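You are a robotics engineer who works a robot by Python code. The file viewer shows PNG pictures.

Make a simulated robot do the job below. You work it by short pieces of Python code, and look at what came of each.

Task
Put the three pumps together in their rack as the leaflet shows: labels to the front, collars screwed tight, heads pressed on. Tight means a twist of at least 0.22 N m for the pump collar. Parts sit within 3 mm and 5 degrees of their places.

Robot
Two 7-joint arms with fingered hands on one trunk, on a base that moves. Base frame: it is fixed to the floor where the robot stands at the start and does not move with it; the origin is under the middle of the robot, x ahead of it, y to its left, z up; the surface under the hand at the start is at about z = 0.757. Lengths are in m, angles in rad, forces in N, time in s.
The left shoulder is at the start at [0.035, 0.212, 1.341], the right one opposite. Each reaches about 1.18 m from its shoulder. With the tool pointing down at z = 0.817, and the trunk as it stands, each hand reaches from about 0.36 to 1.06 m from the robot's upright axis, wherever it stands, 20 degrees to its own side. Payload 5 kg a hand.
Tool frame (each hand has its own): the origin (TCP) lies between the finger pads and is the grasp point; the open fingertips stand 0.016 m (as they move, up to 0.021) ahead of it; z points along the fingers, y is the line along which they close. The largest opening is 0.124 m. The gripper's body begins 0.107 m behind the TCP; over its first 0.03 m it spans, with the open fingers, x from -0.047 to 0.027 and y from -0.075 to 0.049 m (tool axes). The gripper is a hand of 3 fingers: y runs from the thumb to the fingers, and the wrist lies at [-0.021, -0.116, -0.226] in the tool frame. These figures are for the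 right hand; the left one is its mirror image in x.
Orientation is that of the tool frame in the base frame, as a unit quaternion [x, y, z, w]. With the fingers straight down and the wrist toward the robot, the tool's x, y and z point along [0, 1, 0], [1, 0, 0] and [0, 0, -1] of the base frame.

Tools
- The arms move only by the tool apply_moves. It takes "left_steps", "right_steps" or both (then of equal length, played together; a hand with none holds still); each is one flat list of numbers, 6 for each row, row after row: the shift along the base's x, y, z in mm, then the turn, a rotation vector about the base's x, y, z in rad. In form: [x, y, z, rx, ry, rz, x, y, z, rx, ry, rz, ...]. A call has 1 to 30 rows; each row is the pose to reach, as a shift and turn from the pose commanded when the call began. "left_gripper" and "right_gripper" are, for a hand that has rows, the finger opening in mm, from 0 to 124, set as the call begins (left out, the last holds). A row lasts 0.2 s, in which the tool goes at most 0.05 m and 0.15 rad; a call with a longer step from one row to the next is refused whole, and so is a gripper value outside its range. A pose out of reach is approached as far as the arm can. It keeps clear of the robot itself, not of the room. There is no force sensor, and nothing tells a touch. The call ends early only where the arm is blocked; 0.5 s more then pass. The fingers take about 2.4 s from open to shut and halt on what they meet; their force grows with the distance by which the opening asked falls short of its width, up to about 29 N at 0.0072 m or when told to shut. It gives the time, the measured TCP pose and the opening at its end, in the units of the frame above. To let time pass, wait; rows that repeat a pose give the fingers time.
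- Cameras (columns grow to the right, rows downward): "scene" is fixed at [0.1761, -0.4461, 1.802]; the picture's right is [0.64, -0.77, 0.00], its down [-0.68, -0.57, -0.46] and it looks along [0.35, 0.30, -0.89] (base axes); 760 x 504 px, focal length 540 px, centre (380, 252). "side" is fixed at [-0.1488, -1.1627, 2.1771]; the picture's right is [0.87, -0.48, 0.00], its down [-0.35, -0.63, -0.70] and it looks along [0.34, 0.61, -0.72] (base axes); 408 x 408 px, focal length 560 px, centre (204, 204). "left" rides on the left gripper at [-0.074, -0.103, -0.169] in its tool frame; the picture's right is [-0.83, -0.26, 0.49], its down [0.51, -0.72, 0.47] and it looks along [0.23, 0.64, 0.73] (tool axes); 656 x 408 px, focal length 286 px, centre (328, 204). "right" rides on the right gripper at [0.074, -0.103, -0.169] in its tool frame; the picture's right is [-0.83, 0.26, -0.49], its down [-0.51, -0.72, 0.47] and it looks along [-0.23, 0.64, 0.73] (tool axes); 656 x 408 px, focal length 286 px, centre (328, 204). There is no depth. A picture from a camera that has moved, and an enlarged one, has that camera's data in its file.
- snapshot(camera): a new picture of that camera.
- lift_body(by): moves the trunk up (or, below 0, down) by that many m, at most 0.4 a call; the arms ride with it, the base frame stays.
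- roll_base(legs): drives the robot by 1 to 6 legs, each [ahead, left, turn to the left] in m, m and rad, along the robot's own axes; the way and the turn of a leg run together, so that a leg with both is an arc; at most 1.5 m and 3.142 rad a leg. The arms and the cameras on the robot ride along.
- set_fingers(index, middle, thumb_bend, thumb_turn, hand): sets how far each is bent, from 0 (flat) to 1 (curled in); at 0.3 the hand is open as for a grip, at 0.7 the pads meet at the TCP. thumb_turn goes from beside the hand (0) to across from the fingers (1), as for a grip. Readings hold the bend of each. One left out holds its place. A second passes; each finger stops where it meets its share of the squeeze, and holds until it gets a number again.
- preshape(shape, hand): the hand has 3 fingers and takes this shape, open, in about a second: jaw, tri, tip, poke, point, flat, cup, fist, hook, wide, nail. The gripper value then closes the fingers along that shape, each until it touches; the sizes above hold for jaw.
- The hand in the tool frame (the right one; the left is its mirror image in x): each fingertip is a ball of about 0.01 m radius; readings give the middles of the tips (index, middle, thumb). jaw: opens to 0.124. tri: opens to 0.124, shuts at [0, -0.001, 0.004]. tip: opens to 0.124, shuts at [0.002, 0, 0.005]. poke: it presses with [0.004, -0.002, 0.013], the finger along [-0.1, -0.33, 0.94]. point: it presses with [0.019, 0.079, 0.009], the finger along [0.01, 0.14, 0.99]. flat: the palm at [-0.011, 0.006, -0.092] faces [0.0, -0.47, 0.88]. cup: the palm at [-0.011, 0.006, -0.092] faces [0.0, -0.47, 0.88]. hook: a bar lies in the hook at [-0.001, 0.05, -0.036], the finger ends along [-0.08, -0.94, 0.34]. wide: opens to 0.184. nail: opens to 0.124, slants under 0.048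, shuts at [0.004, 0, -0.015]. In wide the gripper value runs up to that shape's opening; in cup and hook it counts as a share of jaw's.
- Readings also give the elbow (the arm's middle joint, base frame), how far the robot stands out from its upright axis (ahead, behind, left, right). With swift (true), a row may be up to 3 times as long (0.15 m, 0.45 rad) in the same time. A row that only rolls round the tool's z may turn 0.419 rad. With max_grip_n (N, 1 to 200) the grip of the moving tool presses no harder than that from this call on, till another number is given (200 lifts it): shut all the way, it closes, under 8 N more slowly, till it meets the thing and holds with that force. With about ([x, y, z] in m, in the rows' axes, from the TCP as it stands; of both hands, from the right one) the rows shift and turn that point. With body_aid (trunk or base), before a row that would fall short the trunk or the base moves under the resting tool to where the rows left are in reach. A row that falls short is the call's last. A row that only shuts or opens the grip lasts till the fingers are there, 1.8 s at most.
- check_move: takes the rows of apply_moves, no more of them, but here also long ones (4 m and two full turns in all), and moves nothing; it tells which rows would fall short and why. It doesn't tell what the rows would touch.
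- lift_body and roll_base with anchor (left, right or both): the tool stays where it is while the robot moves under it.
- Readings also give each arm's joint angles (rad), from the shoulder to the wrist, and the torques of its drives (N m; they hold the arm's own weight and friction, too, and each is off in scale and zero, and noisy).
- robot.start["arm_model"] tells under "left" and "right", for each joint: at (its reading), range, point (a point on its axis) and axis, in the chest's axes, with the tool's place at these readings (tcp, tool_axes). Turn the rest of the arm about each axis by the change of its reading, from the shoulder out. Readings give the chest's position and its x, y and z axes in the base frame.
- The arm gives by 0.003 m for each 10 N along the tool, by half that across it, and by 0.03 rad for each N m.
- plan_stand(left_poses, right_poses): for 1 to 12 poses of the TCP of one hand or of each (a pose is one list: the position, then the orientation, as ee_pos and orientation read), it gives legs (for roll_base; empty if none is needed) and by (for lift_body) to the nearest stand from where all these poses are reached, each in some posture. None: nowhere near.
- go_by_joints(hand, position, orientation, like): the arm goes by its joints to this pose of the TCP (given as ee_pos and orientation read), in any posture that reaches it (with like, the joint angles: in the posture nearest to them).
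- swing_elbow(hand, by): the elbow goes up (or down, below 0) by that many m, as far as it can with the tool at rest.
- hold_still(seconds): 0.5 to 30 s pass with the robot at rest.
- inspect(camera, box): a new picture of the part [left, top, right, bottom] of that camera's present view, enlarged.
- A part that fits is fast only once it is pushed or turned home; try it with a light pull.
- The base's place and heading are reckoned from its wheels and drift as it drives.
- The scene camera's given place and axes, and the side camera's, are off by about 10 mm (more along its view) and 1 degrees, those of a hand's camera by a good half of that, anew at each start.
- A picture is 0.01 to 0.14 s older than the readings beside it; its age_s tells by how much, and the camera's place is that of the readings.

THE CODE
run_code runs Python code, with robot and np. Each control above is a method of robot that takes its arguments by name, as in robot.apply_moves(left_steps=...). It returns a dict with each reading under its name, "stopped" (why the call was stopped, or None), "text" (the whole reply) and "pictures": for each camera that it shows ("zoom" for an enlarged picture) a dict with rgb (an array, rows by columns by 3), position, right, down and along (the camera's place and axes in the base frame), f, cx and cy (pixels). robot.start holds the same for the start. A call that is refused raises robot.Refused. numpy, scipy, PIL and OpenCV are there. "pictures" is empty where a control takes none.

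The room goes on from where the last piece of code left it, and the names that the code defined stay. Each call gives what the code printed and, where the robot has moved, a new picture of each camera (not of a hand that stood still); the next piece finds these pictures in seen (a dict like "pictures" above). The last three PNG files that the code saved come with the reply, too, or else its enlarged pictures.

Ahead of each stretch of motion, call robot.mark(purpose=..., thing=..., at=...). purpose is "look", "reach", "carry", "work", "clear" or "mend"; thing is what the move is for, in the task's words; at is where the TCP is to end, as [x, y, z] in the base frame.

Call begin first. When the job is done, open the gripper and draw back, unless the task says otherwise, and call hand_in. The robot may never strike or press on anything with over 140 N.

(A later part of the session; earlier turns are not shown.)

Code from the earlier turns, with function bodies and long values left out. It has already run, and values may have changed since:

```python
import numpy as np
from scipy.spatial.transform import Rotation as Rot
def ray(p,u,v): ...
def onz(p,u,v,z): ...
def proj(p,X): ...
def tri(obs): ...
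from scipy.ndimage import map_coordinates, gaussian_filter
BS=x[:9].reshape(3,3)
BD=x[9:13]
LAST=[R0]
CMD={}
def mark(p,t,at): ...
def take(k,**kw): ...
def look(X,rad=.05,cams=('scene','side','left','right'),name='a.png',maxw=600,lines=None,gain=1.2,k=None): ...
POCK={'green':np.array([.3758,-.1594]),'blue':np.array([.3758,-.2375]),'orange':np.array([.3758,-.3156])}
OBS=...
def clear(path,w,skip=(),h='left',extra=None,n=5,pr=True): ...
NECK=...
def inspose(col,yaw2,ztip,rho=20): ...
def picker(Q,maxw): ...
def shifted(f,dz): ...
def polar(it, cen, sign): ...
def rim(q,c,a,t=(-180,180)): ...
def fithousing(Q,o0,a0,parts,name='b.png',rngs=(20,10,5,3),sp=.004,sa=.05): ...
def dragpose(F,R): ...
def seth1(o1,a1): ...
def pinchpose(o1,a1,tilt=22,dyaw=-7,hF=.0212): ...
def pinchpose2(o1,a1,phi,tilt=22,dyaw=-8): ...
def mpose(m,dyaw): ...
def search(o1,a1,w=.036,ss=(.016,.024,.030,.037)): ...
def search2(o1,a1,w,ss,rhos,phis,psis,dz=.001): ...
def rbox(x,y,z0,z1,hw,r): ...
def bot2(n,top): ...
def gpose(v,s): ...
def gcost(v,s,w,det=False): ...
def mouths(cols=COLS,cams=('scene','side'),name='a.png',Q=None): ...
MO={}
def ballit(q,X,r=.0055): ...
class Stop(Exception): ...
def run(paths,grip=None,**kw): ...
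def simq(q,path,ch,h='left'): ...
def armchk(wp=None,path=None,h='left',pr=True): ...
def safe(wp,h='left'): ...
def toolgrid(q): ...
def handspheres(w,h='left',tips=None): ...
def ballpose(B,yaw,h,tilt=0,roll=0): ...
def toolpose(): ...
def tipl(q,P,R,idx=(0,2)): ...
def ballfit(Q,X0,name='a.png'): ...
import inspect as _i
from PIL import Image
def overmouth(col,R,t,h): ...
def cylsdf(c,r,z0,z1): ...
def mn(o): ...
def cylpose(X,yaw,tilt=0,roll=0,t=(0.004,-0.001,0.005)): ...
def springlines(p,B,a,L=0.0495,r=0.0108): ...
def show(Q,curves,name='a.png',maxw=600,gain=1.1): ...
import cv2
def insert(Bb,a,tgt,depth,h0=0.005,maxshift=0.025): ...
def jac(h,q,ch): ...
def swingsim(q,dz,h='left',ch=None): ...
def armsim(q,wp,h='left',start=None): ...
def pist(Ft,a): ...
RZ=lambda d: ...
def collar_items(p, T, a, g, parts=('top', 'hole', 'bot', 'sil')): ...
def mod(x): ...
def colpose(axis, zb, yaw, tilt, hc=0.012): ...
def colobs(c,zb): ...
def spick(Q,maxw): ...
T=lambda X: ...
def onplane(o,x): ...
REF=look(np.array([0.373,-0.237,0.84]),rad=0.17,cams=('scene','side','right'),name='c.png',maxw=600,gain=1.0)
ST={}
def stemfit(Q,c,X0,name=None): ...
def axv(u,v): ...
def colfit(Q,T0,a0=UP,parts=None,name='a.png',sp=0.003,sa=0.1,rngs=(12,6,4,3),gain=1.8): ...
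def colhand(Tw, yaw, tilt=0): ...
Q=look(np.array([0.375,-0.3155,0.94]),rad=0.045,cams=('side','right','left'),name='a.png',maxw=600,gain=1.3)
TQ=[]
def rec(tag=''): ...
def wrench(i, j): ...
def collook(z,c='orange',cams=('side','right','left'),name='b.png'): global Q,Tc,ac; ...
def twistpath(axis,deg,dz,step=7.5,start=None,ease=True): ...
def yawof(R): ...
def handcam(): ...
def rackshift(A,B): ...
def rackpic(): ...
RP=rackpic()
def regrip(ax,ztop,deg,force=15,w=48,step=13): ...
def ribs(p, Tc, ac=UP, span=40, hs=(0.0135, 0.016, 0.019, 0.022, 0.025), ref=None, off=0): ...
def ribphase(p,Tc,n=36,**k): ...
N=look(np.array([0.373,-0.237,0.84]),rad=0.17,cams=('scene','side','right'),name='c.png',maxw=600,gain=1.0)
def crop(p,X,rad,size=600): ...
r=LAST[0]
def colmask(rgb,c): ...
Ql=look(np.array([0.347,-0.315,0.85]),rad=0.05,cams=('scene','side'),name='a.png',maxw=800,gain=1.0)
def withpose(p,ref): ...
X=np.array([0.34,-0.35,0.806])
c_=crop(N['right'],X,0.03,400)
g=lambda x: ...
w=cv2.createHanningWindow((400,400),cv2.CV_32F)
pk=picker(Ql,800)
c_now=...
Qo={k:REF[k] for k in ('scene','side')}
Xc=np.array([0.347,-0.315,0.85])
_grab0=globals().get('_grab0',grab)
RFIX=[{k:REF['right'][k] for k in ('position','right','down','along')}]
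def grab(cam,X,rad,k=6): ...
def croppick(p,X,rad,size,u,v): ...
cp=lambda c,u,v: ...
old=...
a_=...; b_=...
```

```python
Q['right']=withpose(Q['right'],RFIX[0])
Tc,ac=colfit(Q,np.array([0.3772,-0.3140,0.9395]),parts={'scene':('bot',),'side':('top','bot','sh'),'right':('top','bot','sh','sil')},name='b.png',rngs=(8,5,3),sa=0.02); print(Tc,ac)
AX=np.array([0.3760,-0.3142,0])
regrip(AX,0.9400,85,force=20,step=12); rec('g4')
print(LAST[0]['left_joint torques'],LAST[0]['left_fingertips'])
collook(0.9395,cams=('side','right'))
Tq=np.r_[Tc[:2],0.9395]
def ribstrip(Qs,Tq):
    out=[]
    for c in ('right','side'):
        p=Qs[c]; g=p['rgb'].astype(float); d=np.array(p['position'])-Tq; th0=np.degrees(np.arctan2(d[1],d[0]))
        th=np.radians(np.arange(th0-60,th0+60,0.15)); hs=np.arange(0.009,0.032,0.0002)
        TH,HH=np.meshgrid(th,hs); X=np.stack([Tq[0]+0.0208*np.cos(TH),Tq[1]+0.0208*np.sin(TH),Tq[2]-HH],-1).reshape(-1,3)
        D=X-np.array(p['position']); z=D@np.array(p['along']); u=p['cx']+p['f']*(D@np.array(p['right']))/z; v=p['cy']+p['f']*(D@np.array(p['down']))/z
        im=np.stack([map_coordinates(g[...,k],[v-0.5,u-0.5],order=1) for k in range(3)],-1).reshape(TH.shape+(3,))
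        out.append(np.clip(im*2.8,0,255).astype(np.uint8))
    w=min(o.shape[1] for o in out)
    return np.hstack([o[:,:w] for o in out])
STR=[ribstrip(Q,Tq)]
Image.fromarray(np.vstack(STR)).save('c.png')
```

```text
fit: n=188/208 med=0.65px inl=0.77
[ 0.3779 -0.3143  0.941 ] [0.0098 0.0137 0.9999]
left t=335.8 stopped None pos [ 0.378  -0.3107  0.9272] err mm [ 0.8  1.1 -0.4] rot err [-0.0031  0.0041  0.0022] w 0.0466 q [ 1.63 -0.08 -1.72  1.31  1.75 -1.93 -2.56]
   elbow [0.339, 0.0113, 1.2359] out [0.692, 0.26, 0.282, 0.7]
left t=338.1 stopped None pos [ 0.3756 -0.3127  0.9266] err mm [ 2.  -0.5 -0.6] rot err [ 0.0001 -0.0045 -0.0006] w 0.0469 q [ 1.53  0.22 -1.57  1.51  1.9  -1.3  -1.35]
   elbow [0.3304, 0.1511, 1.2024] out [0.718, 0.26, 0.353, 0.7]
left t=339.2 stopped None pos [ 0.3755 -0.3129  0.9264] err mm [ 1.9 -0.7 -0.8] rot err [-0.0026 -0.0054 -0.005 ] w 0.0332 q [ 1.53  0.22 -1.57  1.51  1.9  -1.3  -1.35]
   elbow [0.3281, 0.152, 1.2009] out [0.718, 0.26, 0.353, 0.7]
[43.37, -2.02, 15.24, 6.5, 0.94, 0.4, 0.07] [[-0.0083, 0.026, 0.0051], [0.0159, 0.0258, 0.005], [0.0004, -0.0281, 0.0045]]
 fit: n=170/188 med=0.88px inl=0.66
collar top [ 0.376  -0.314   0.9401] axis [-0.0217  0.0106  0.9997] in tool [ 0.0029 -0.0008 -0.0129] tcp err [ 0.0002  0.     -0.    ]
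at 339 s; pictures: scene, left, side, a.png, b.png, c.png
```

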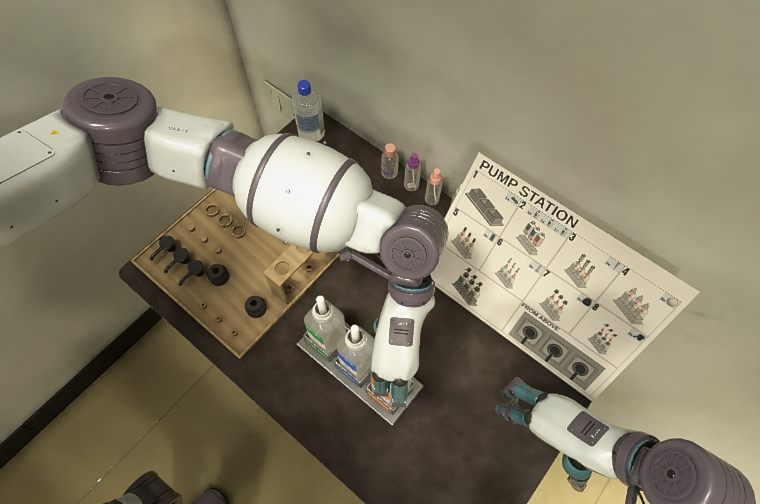

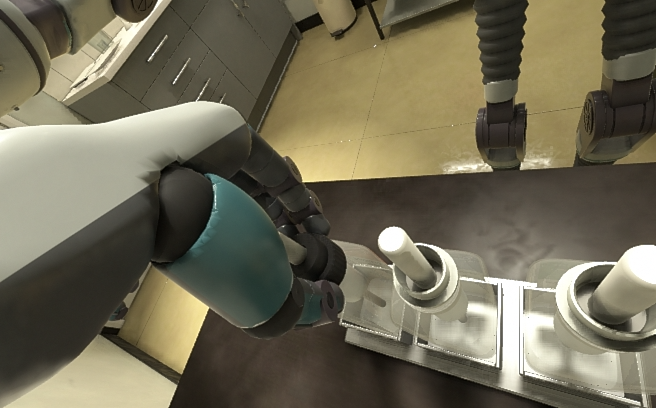

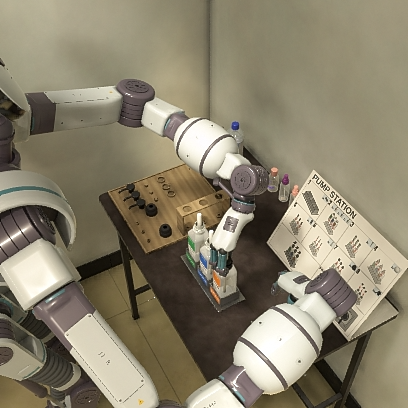

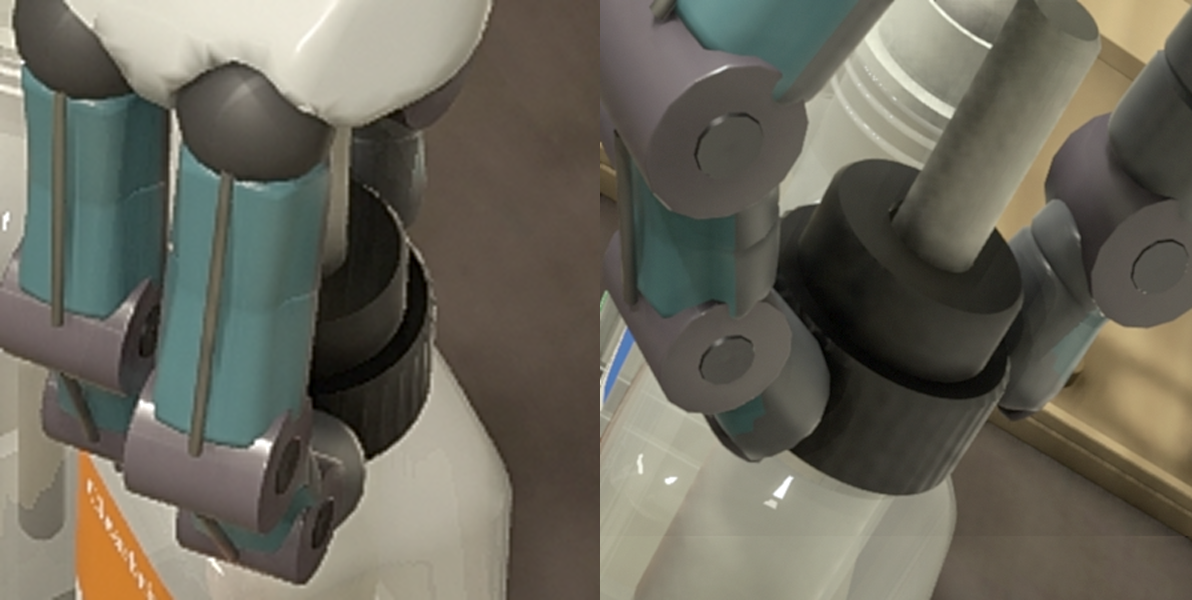

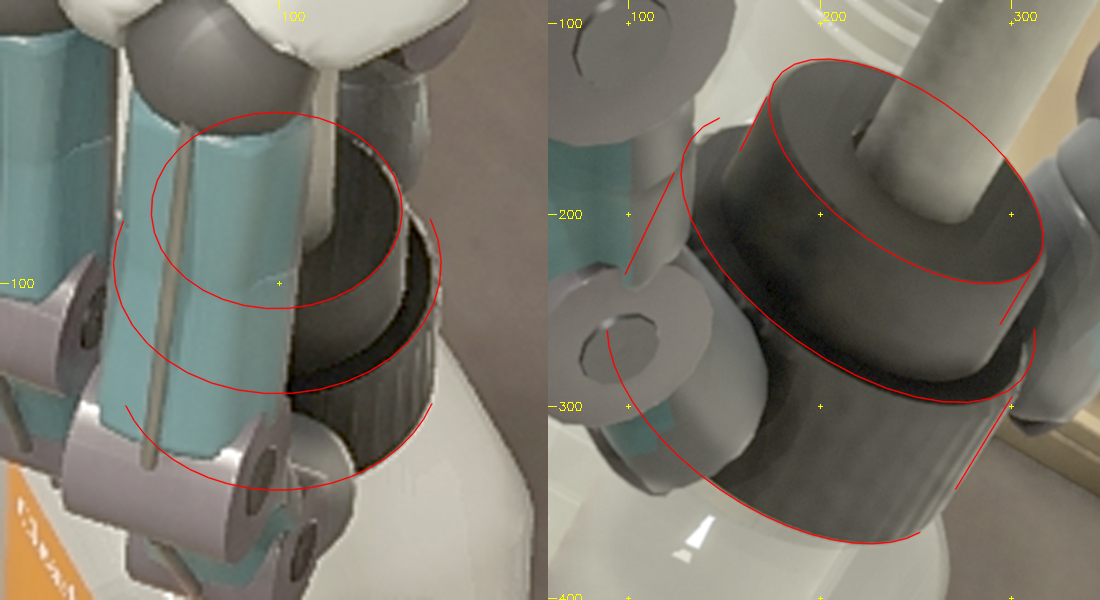

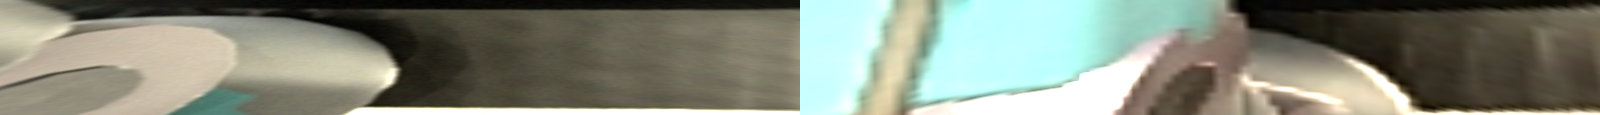

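```python
def status(c='orange',z=0.9397,cams=('scene','side','right')):
    global Q
    Q=look(np.r_[MO[c][:2],z-0.03],rad=0.07,cams=cams,name='a.png',maxw=600,gain=1.3)
    r=LAST[0]; print('J',r['left_joint torques'],'tips',r['left_fingertips'],'rack',rackshift(RP,rackpic()))
for seg in (35,25):
    run({'left':twistpath(AX,-seg,-0.0001,step=5)}); rec('s'); status(); STR.append(ribstrip(Q,Tq))
    if TQ[-1][2][6]<-0.25: break
Image.fromarray(np.vstack(STR)).save('c.png')
```

```text
left t=341.3 stopped None pos [ 0.376  -0.3119  0.9264] err mm [ 0.8 -0.7 -0.7] rot err [-0.0046  0.0004  0.0084] w 0.0311 q [ 1.56  0.07 -1.61  1.34  1.94 -1.63 -1.86]
   elbow [0.3364, 0.0835, 1.2124] out [0.73, 0.26, 0.291, 0.7]
J [42.71, -3.4, 14.82, 7.63, 0.59, -0.76, -0.37] tips [[-0.0078, 0.0245, 0.0054], [0.0159, 0.0254, 0.0045], [-0.0047, -0.0263, 0.0035]] rack [array([-0.1, -0. ]), array([-0., -0.])]
at 341 s; pictures: scene, left, side, a.png, c.png
```

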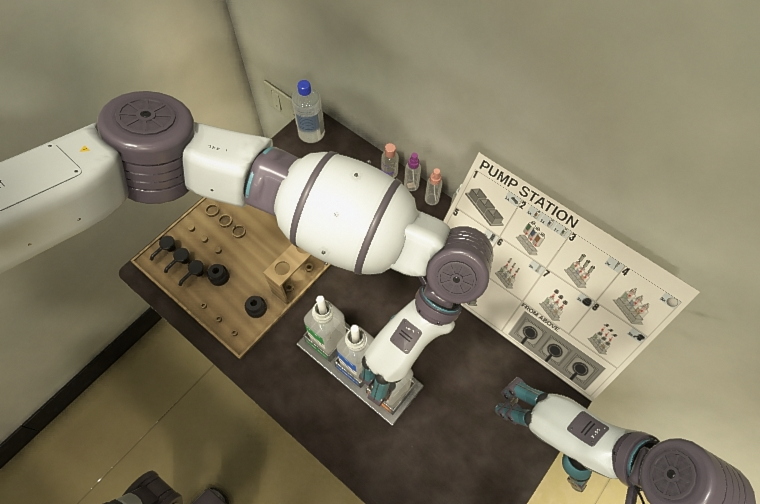

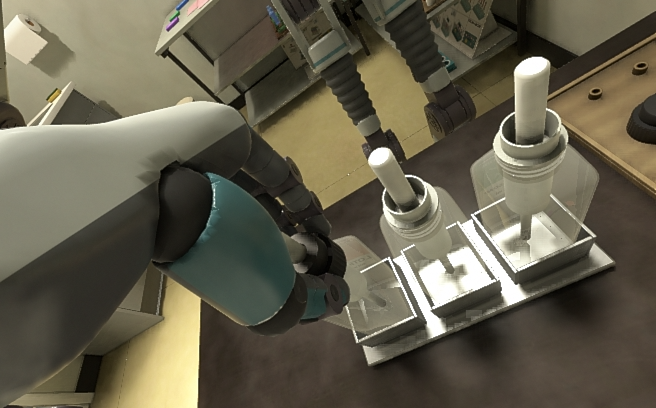

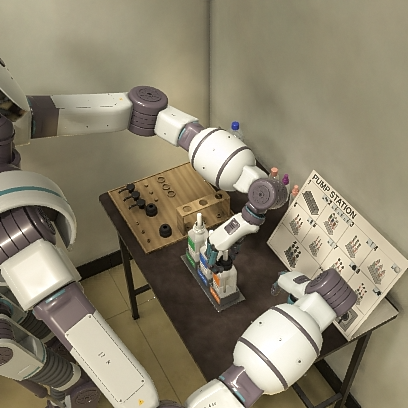

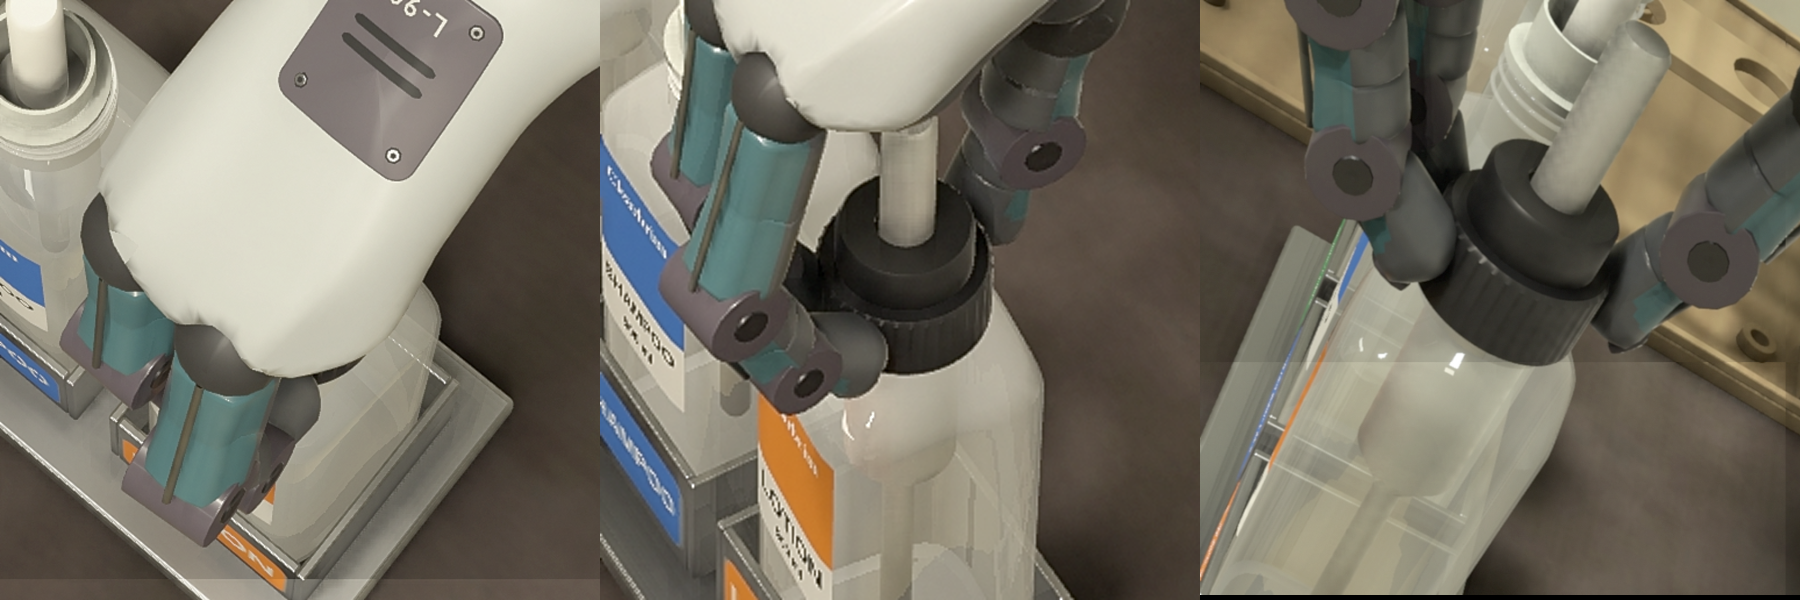

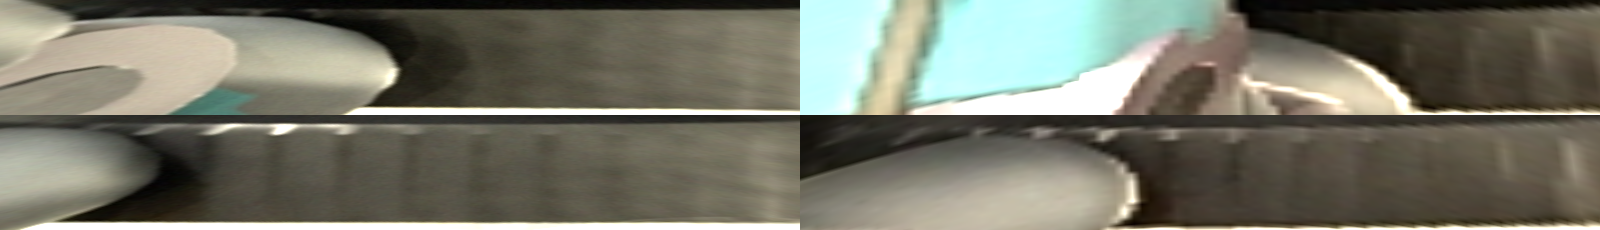

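```python
import inspect as _i
Q=look([0.36,-0.24,0.88],0.13,('scene','side','right'),maxw=630)
```

```text
at 341 s; pictures: a.png
```

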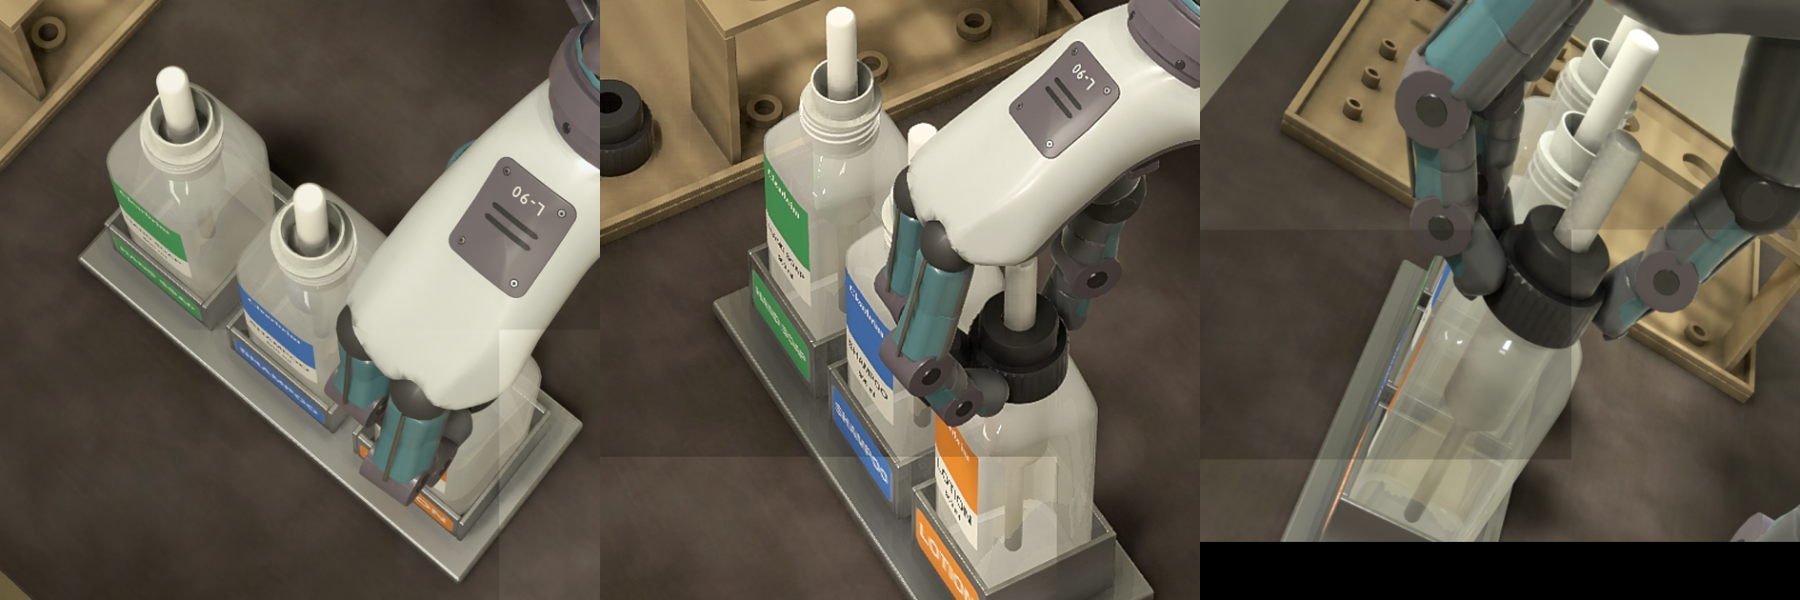

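```python
Q=look([0.35,-0.314,0.85],0.06,('side','right'),name=None)
show(Q,[],'a.png',900,1.3)
print(BS, BD if 'BD' in globals() else None)
print(LAST[0]['text'][:1500])
```

```text
[[ 0.6915  0.0502 -0.59  ]
 [ 0.6048 -0.0581 -0.3208]
 [ 0.7058 -0.1403  0.1492]] [0.058  0.0132 0.1541 0.0177]
time_s: 341.3
left_ee_pos: [0.376, -0.3119, 0.9264]
left_orientation: [0.71, -0.704, 0.005, 0.004]
left_gripper_width: 0.0311
left_shape: jaw
left_bend: [0.6, 0.61, 0.6, 0.99]
left_fingertips: [[-0.0078, 0.0245, 0.0054], [0.0159, 0.0254, 0.0045], [-0.0047, -0.0263, 0.0035]]
left_joint angles: [1.564, 0.073, -1.606, 1.344, 1.937, -1.63, -1.862]
left_joint torques: [42.71, -3.4, 14.82, 7.63, 0.59, -0.76, -0.37]
left_elbow: [0.3364, 0.0835, 1.2124]
right_ee_pos: [0.4209, -0.5595, 0.9592]
right_orientation: [0.088, 0.996, 0.0, 0.0]
right_gripper_width: 0.1238
right_shape: jaw
right_bend: [0.3, 0.3, 0.3, 0.97]
right_fingertips: [[0.0085, 0.0714, 0.0042], [-0.0165, 0.0723, 0.0044], [-0.0001, -0.0722, 0.0021]]
right_joint angles: [0.583, 0.991, -0.176, 1.705, 1.628, -1.538, -1.121]
right_joint torques: [24.0, 28.19, 14.43, 7.89, 1.32, 0.43, 0.13]
right_elbow: [-0.0097, -0.7368, 1.1012]
left joints allow a turn about the tool's z of: [1.396, -4.363]
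trunk travel left (down, up): [-0.526, 0.038]
robot x, y, heading: [-0.1577, -0.128, -0.004]
stands out: [0.73, 0.26, 0.291, 0.7]
chest position: [-0.1435, -0.129, 1.3464]
chest axes: [[0.9651, -0.002, -0.262], [0.0021, 1.0, 0.0001], [0.262, -0.0006, 0.9651]]
at 341 s; pictures: a.png
```

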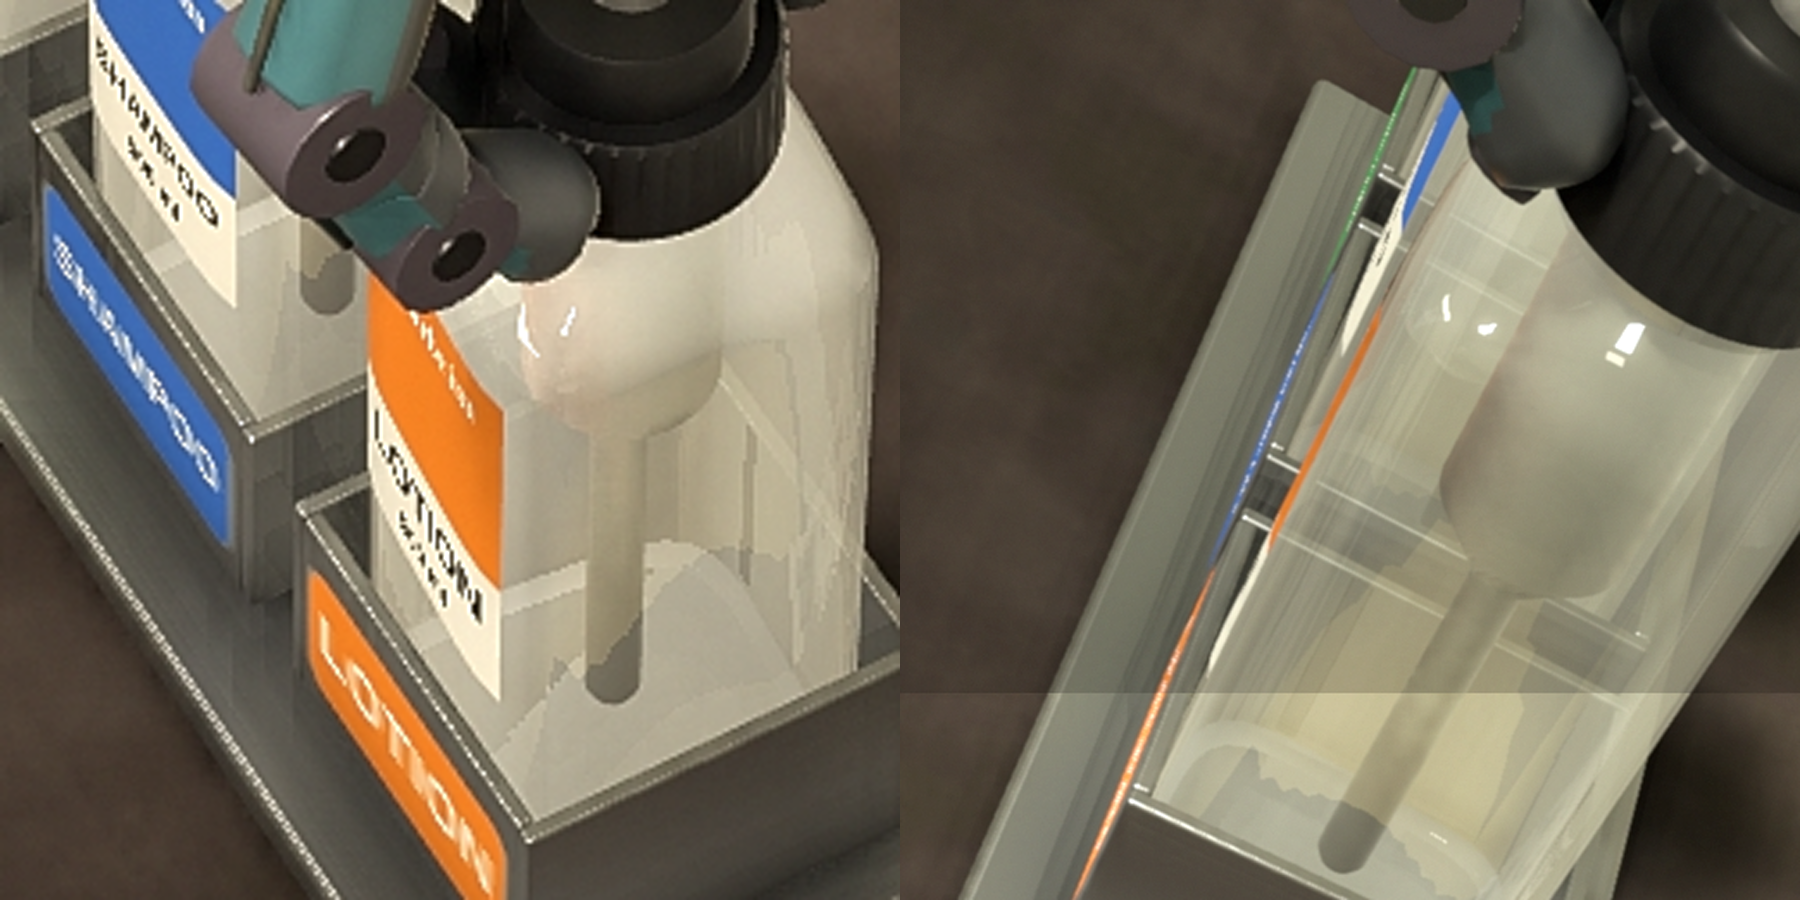

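```python
pk=spick(Q,900)
A=onz(*pk('side',368,376),0.8462); B=onz(*pk('side',502,590),0.8462)
print(A,B,np.linalg.norm(A-B),np.degrees(np.arctan2(-(A-B)[0],(A-B)[1])))
A=onz(*pk('side',503,405),0.8877); print(A)
# pocket's front top edge
for z in (0.80,0.805,0.81):
    A=onz(*pk('side',303,510),z); B=onz(*pk('side',530,835),z); print(z,A,B,np.linalg.norm(A-B),np.degrees(np.arctan2(-(A-B)[0],(A-B)[1])))
# edge-on in right cam: label plane
p=Q['right']
for uv in [(1378,312),(1270,545),(1212,668)]:
    o,d=ray(*pk('right',*uv)); print(o,d,np.degrees(np.arctan2(-d[0],d[1])))
```

```text
[ 0.3475 -0.294   0.8462] [ 0.3454 -0.3341  0.8462] 0.040150295034095985 -2.8727295589559807
[ 0.3452 -0.334   0.8877]
0.8 [ 0.3452 -0.2797  0.8   ] [ 0.3453 -0.3429  0.8   ] 0.06316080837291364 0.13952603254829846
0.805 [ 0.3434 -0.2829  0.805 ] [ 0.3435 -0.3459  0.805 ] 0.0629314223276006 0.13952603254833118
0.81 [ 0.3416 -0.2861  0.81  ] [ 0.3417 -0.3488  0.81  ] 0.06270203628228767 0.13952603254831317
[ 0.3288 -0.6436  1.1229] [ 0.0424  0.7963 -0.6034] -3.0488620616254205
[ 0.3288 -0.6436  1.1229] [ 0.0412  0.7461 -0.6646] -3.1640821521695384
[ 0.3288 -0.6436  1.1229] [ 0.0402  0.717  -0.696 ] -3.2117162354554507
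at 341 s; pictures: none, as the robot has not moved
```

```python
for t in TQ: print(t[0],t[1][4:].round(2),t[2][3:],round(yawof(t[5]),1),t[4].round(4))
r=robot.snapshot(camera='side'); print(r.keys())
```

```text
free [ 0.72 -1.79  2.05] [ 5.76 -1.55 -0.34  0.02] 15.0 [ 0.3763 -0.3178  0.9382]
down4 [ 0.72 -1.79  2.05] [ 5.69 -1.23 -0.12  0.07] 15.0 [ 0.3761 -0.3183  0.9342]
t80 [ 0.92 -0.68  0.82] [ 4.08 -0.57  0.81 -0.11] -65.0 [ 0.3718 -0.3175  0.9334]
t240 [ 1.82 -1.9  -2.49] [ 4.38  0.09 -0.85  0.07] 135.0 [ 0.3761 -0.3124  0.9322]
g2 [ 0.44 -1.94  1.8 ] [ 8.43 -1.52 -0.11 -0.03] 15.0 [ 0.3768 -0.3178  0.9318]
s [ 1.64 -0.83 -0.55] [ 6.18  0.29  1.06 -0.01] -105.0 [ 0.3715 -0.3145  0.9303]
s [ 1.98 -1.47 -1.66] [ 6.24  0.79 -0.45  0.08] -165.0 [ 0.3734 -0.3114  0.9296]
s [ 1.81 -1.9  -2.5 ] [ 4.61 -0.09 -0.94  0.08] 135.0 [ 0.377  -0.3116  0.9288]
g3 [ 0.42 -1.95  1.78] [ 9.56 -1.61 -0.05  0.19] 15.0 [ 0.3769 -0.317   0.9297]
s [ 1.63 -0.84 -0.56] [ 6.86 -0.02  0.63 -0.06] -105.0 [ 0.3723 -0.3143  0.9285]
s [ 1.98 -1.46 -1.66] [ 5.25  0.46 -0.29 -0.14] -165.0 [ 0.3739 -0.3116  0.928 ]
s [ 1.95 -1.69 -2.01] [ 4.88  0.5  -0.76  0.04] 170.0 [ 0.3751 -0.3112  0.9279]
s [ 1.75 -1.93 -2.56] [ 4.05 -0.39 -0.5  -0.07] 130.0 [ 0.3772 -0.3118  0.9276]
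g4 [ 1.9  -1.3  -1.35] [6.5  0.94 0.4  0.07] -145.0 [ 0.3736 -0.3122  0.9272]
s [ 1.94 -1.63 -1.86] [ 7.63  0.59 -0.76 -0.37] -180.0 [ 0.3752 -0.3112  0.9271]
dict_keys(['stopped', 'text', 'taken', 'pictures'])
at 341 s; pictures: none, as the robot has not moved
```

```python
mark('work','orange pump collar',CMD['left'][0])
r=run({'left':twistpath(AX,-8,0.0,step=4)}); rec('s')
print(r['left_joint torques'],r['left_fingertips'])
Pt,Rt=toolpose(); print('rot err',Rot.from_matrix(Rt@CMD['left'][1].T).as_rotvec(),Pt-CMD['left'][0])
status()
```

```text
left t=342.0 stopped None pos [ 0.3766 -0.3128  0.9261] err mm [ 1.  -1.7 -1. ] rot err [-0.0047 -0.0026  0.0207] w 0.031 q [ 1.58  0.04 -1.63  1.32  1.93 -1.68 -1.97]
   elbow [0.34, 0.0672, 1.2187] out [0.727, 0.26, 0.286, 0.7]
[43.42, -1.71, 13.69, 4.96, 0.47, -1.15, -0.23] [[-0.0078, 0.0245, 0.0054], [0.0159, 0.0254, 0.0045], [-0.0052, -0.0259, 0.002]]
rot err [-0.0031 -0.0012  0.0128] [-0.0004 -0.0011 -0.0002]
J [43.42, -1.71, 13.69, 4.96, 0.47, -1.15, -0.23] tips [[-0.0078, 0.0245, 0.0054], [0.0159, 0.0254, 0.0045], [-0.0052, -0.0259, 0.002]] rack [array([-0.1, -0. ]), array([ 0., -0.])]
at 342 s; pictures: scene, left, side, a.png
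```

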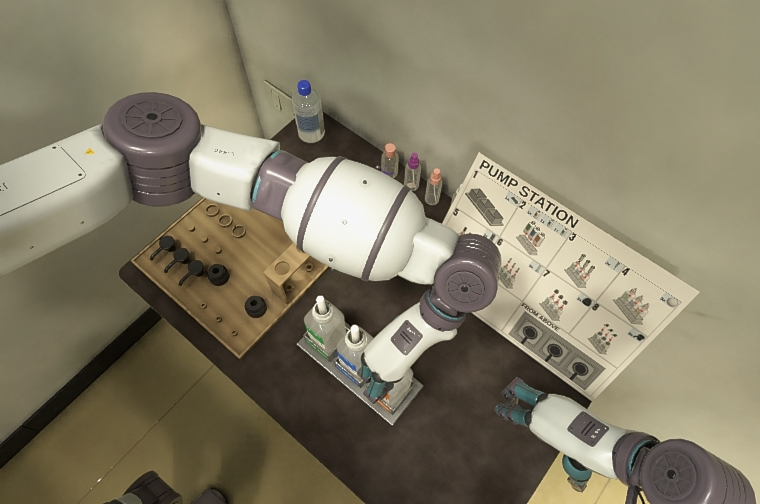

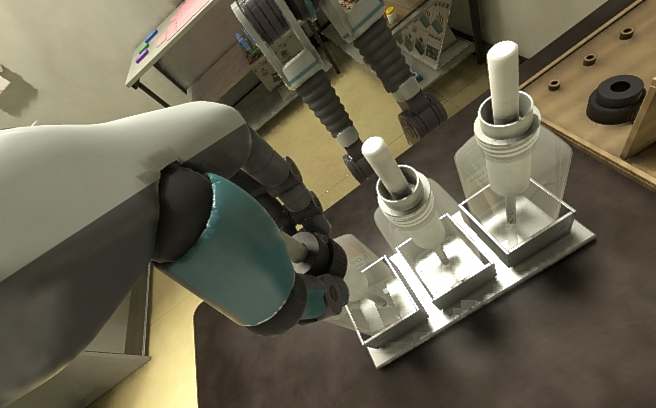

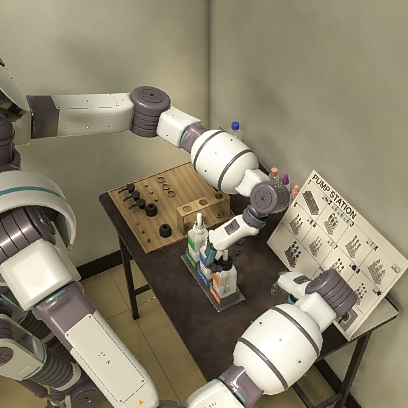

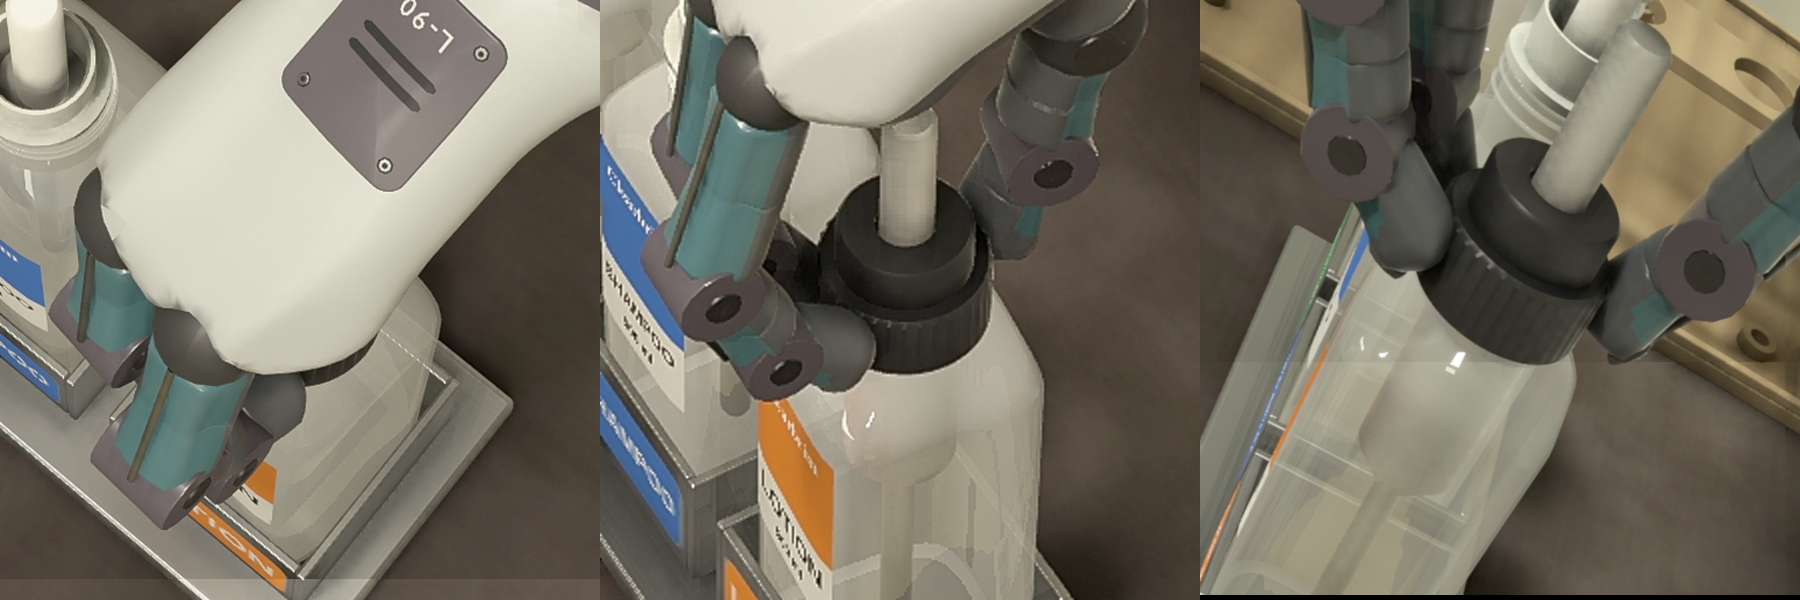

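```python
print(type(STR),len(STR),[getattr(s,'shape',None) for s in STR],Tq)
Qs=look(np.r_[MO['orange'][:2],0.925],rad=0.045,cams=('side','right'),name=None)
STR.append(ribstrip(Qs,Tq))
Image.fromarray(np.vstack(STR)).save('b.png')
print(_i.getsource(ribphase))
```

```text
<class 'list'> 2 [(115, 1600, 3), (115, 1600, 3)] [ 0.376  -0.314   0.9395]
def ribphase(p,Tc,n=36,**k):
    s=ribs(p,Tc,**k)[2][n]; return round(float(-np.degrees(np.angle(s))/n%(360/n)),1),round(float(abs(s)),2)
at 342 s; pictures: b.png
```

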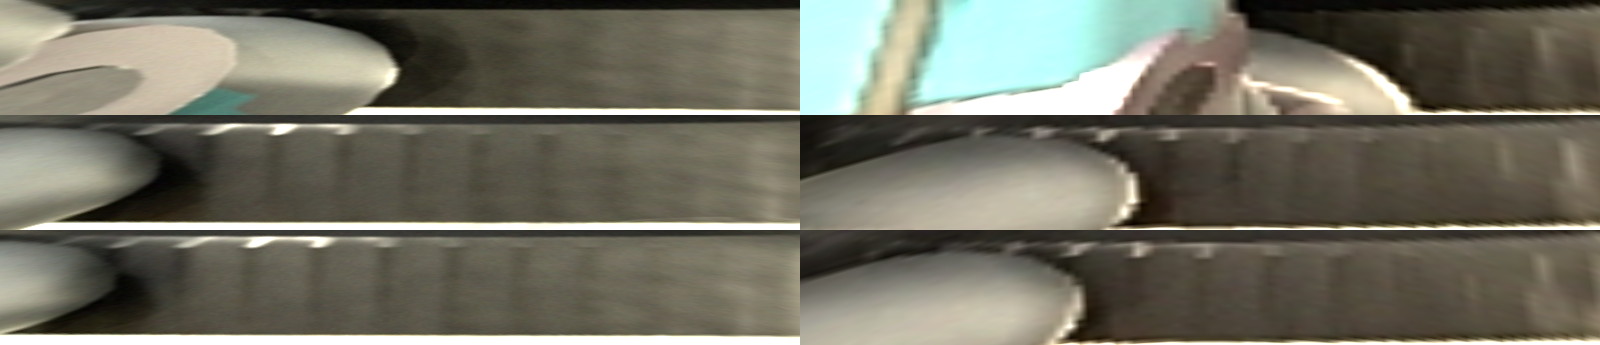

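```python
mark('work','orange pump collar',CMD['left'][0])
r=run({'left':twistpath(AX,-12,0.0,step=4)}); rec('s')
print(r['left_joint torques'],r['left_fingertips'])
Pt,Rt=toolpose(); print('rot err',Rot.from_matrix(Rt@CMD['left'][1].T).as_rotvec(),Pt-CMD['left'][0])
status()
Qs=look(np.r_[MO['orange'][:2],0.925],rad=0.045,cams=('side','right'),name=None)
STR.append(ribstrip(Qs,Tq))
Image.fromarray(np.vstack(STR)).save('b.png')
```

```text
left t=342.9 stopped None pos [ 0.3787 -0.3078  0.9268] err mm [ 2.4  3.3 -0.3] rot err [-0.0056  0.0014  0.018 ] w 0.0304 q [ 1.59  0.01 -1.65  1.3   1.9  -1.78 -2.14]
   elbow [0.3385, 0.048, 1.2218] out [0.721, 0.26, 0.279, 0.7]
[42.3, -8.44, 14.72, 6.5, 1.02, 0.56, -0.6] [[-0.0094, 0.0208, 0.0057], [0.0156, 0.0265, 0.0049], [-0.0023, -0.0252, 0.0029]]
rot err [-0.0036  0.0014  0.0122] [ 0.0013  0.0017 -0.0003]
J [42.3, -8.44, 14.72, 6.5, 1.02, 0.56, -0.6] tips [[-0.0094, 0.0208, 0.0057], [0.0156, 0.0265, 0.0049], [-0.0023, -0.0252, 0.0029]] rack [array([-0.,  0.]), array([ 0., -0.])]
at 343 s; pictures: scene, left, side, a.png, b.png
```

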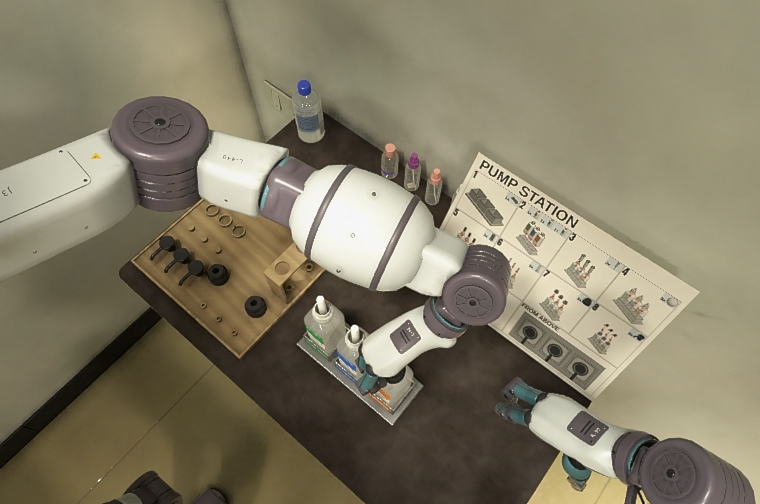

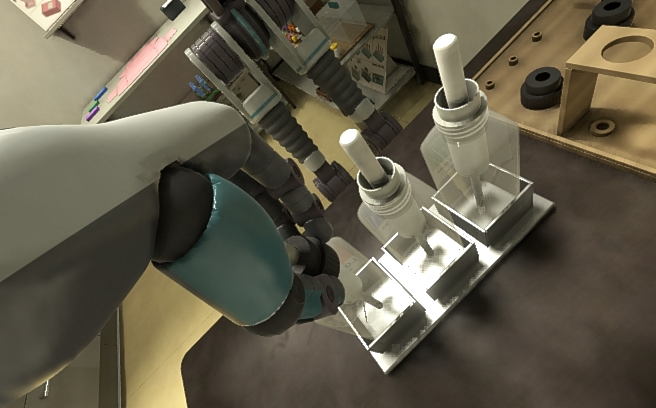

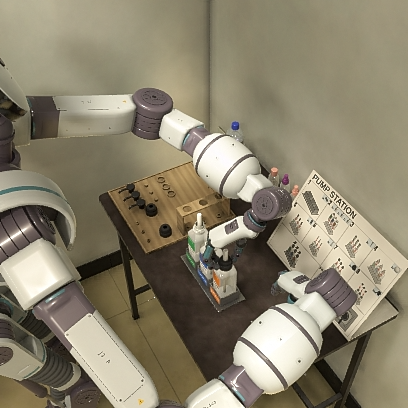

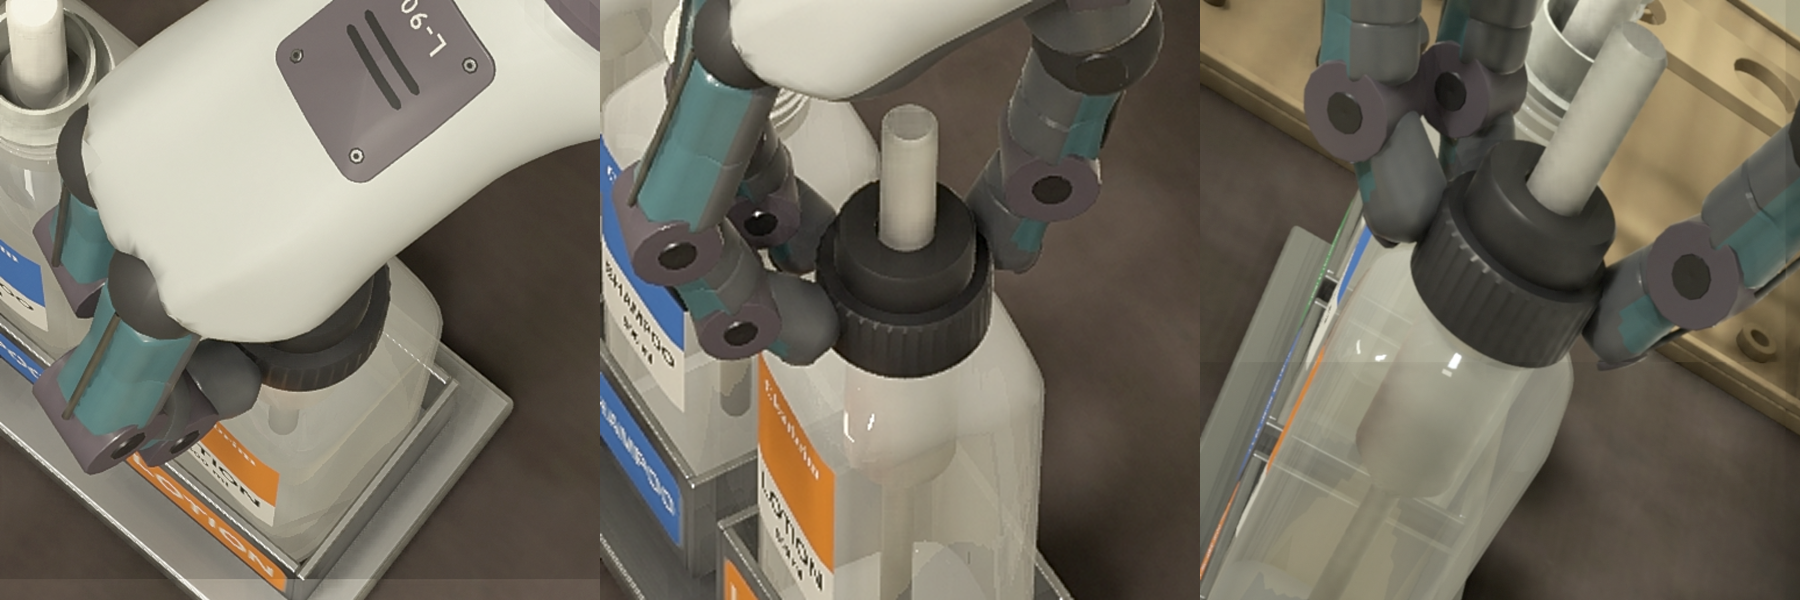

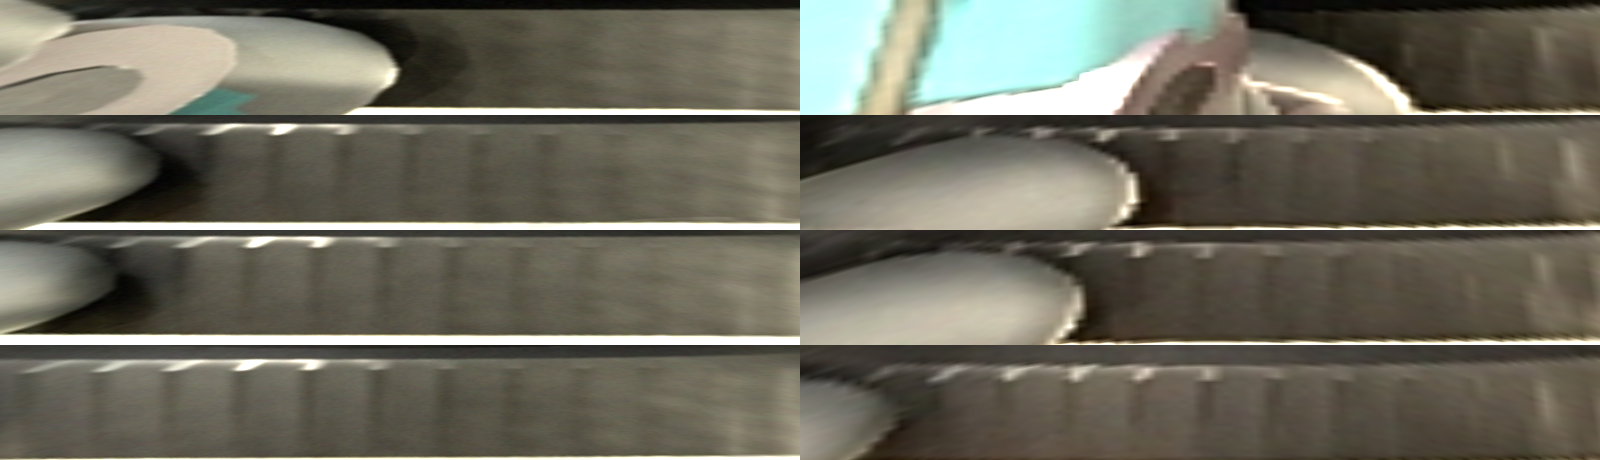

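```python
print(list(OBS.keys()))
OBS['col_orange']=colobs(np.array([0.376,-0.314,0]),0.909)
for c in ('blue','green'):
  for tilt in (0,5):
    print(c,'tilt',tilt)
    for w in (32,46):
        s=''
        for yaw in range(75,-261,-15):
            P,R=colpose(ST[c],0.909,yaw,tilt,0.0145)
            o=clear([(P,R)],w,skip=('st_'+c,'h_'+c,c,'b_'+c),pr=False)
            s+=f'{yaw}:{o[0][0]*1000:.0f}({o[0][1][:5]}) '
        print('  w',w,s)
```

```text
['table', 'wall', 'tray', 'rim', 'stand', 'rack', 'leaflet', 'water', 'violet', 'purple', 'salmon', 'mint', 'orange', 'blue', 'green', 'c1', 'c3', 'hd1', 'hd2', 'hd3', 'rings', 'h_green', 'h_blue', 'h_orange', 'st_orange', 'st_blue', 'st_green']
blue tilt 0
  w 32 75:43(st_gr) 60:45(st_gr) 45:50(st_gr) 30:55(st_gr) 15:59(st_gr) 0:64(st_gr) -15:58(st_or) -30:51(st_or) -45:46(st_or) -60:44(st_or) -75:45(st_or) -90:46(st_or) -105:-91(wall) -120:-80(wall) -135:53(st_or) -150:58(st_or) -165:62(st_or) -180:64(st_gr) -195:56(st_gr) -210:49(st_gr) -225:43(st_gr) -240:-109(wall) -255:42(st_gr) 
  w 46 75:43(st_gr) 60:45(st_gr) 45:50(st_gr) 30:55(st_gr) 15:59(st_gr) 0:64(st_gr) -15:58(st_or) -30:51(st_or) -45:46(st_or) -60:44(st_or) -75:45(st_or) -90:46(st_or) -105:45(st_or) -120:48(st_or) -135:53(st_or) -150:58(st_or) -165:62(st_or) -180:64(st_gr) -195:56(st_gr) -210:49(st_gr) -225:43(st_gr) -240:41(st_gr) -255:26(wall) 
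blue tilt 5
  w 32 75:31(wall) 60:52(st_gr) 45:55(st_gr) 30:58(st_gr) 15:60(st_gr) 0:63(st_gr) -15:59(st_or) -30:54(st_or) -45:51(st_or) -60:51(st_or) -75:53(st_or) -90:54(st_or) -105:-92(wall) -120:-84(wall) -135:58(st_or) -150:61(st_or) -165:63(st_or) -180:63(st_gr) -195:56(st_gr) -210:51(st_gr) -225:48(st_gr) -240:-110(wall) -255:50(st_gr) 
  w 46 75:50(st_gr) 60:52(st_gr) 45:55(st_gr) 30:58(st_gr) 15:60(st_gr) 0:63(st_gr) -15:59(st_or) -30:54(st_or) -45:51(st_or) -60:51(st_or) -75:53(st_or) -90:54(st_or) -105:53(st_or) -120:54(st_or) -135:58(st_or) -150:61(st_or) -165:63(st_or) -180:63(st_gr) -195:56(st_gr) -210:51(st_gr) -225:48(st_gr) -240:48(st_gr) -255:24(wall) 
green tilt 0
  w 32 75:64(st_bl) 60:63(st_bl) 45:64(st_bl) 30:66(st_bl) 15:71(st_bl) 0:65(st_bl) -15:57(st_bl) -30:50(st_bl) -45:44(st_bl) -60:42(st_bl) -75:43(st_bl) -90:45(st_bl) -105:-93(wall) -120:-82(wall) -135:50(st_bl) -150:55(st_bl) -165:59(st_bl) -180:64(st_bl) -195:70(st_bl) -210:74(st_bl) -225:76(st_bl) -240:-111(wall) -255:72(st_bl) 
  w 46 75:64(st_bl) 60:63(st_bl) 45:64(st_bl) 30:66(st_bl) 15:71(st_bl) 0:65(st_bl) -15:57(st_bl) -30:50(st_bl) -45:44(st_bl) -60:42(st_bl) -75:43(st_bl) -90:45(st_bl) -105:43(st_bl) -120:45(st_bl) -135:50(st_bl) -150:55(st_bl) -165:59(st_bl) -180:64(st_bl) -195:70(st_bl) -210:74(st_bl) -225:76(st_bl) -240:77(st_bl) -255:24(wall) 
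green tilt 5
  w 32 75:57(st_bl) 60:56(st_bl) 45:59(st_bl) 30:63(st_bl) 15:68(st_bl) 0:64(st_bl) -15:57(st_bl) -30:52(st_bl) -45:49(st_bl) -60:48(st_bl) -75:50(st_bl) -90:52(st_bl) -105:-94(wall) -120:-86(wall) -135:55(st_bl) -150:59(st_bl) -165:60(st_bl) -180:63(st_bl) -195:67(st_bl) -210:71(st_bl) -225:71(st_bl) -240:-108(wall) -255:65(st_bl) 
  w 46 75:57(st_bl) 60:56(st_bl) 45:59(st_bl) 30:63(st_bl) 15:68(st_bl) 0:64(st_bl) -15:57(st_bl) -30:52(st_bl) -45:49(st_bl) -60:48(st_bl) -75:50(st_bl) -90:52(st_bl) -105:51(st_bl) -120:52(st_bl) -135:55(st_bl) -150:59(st_bl) -165:60(st_bl) -180:63(st_bl) -195:67(st_bl) -210:71(st_bl) -225:71(st_bl) -240:72(st_bl) -255:22(wall) 
at 343 s; pictures: none, as the robot has not moved
```

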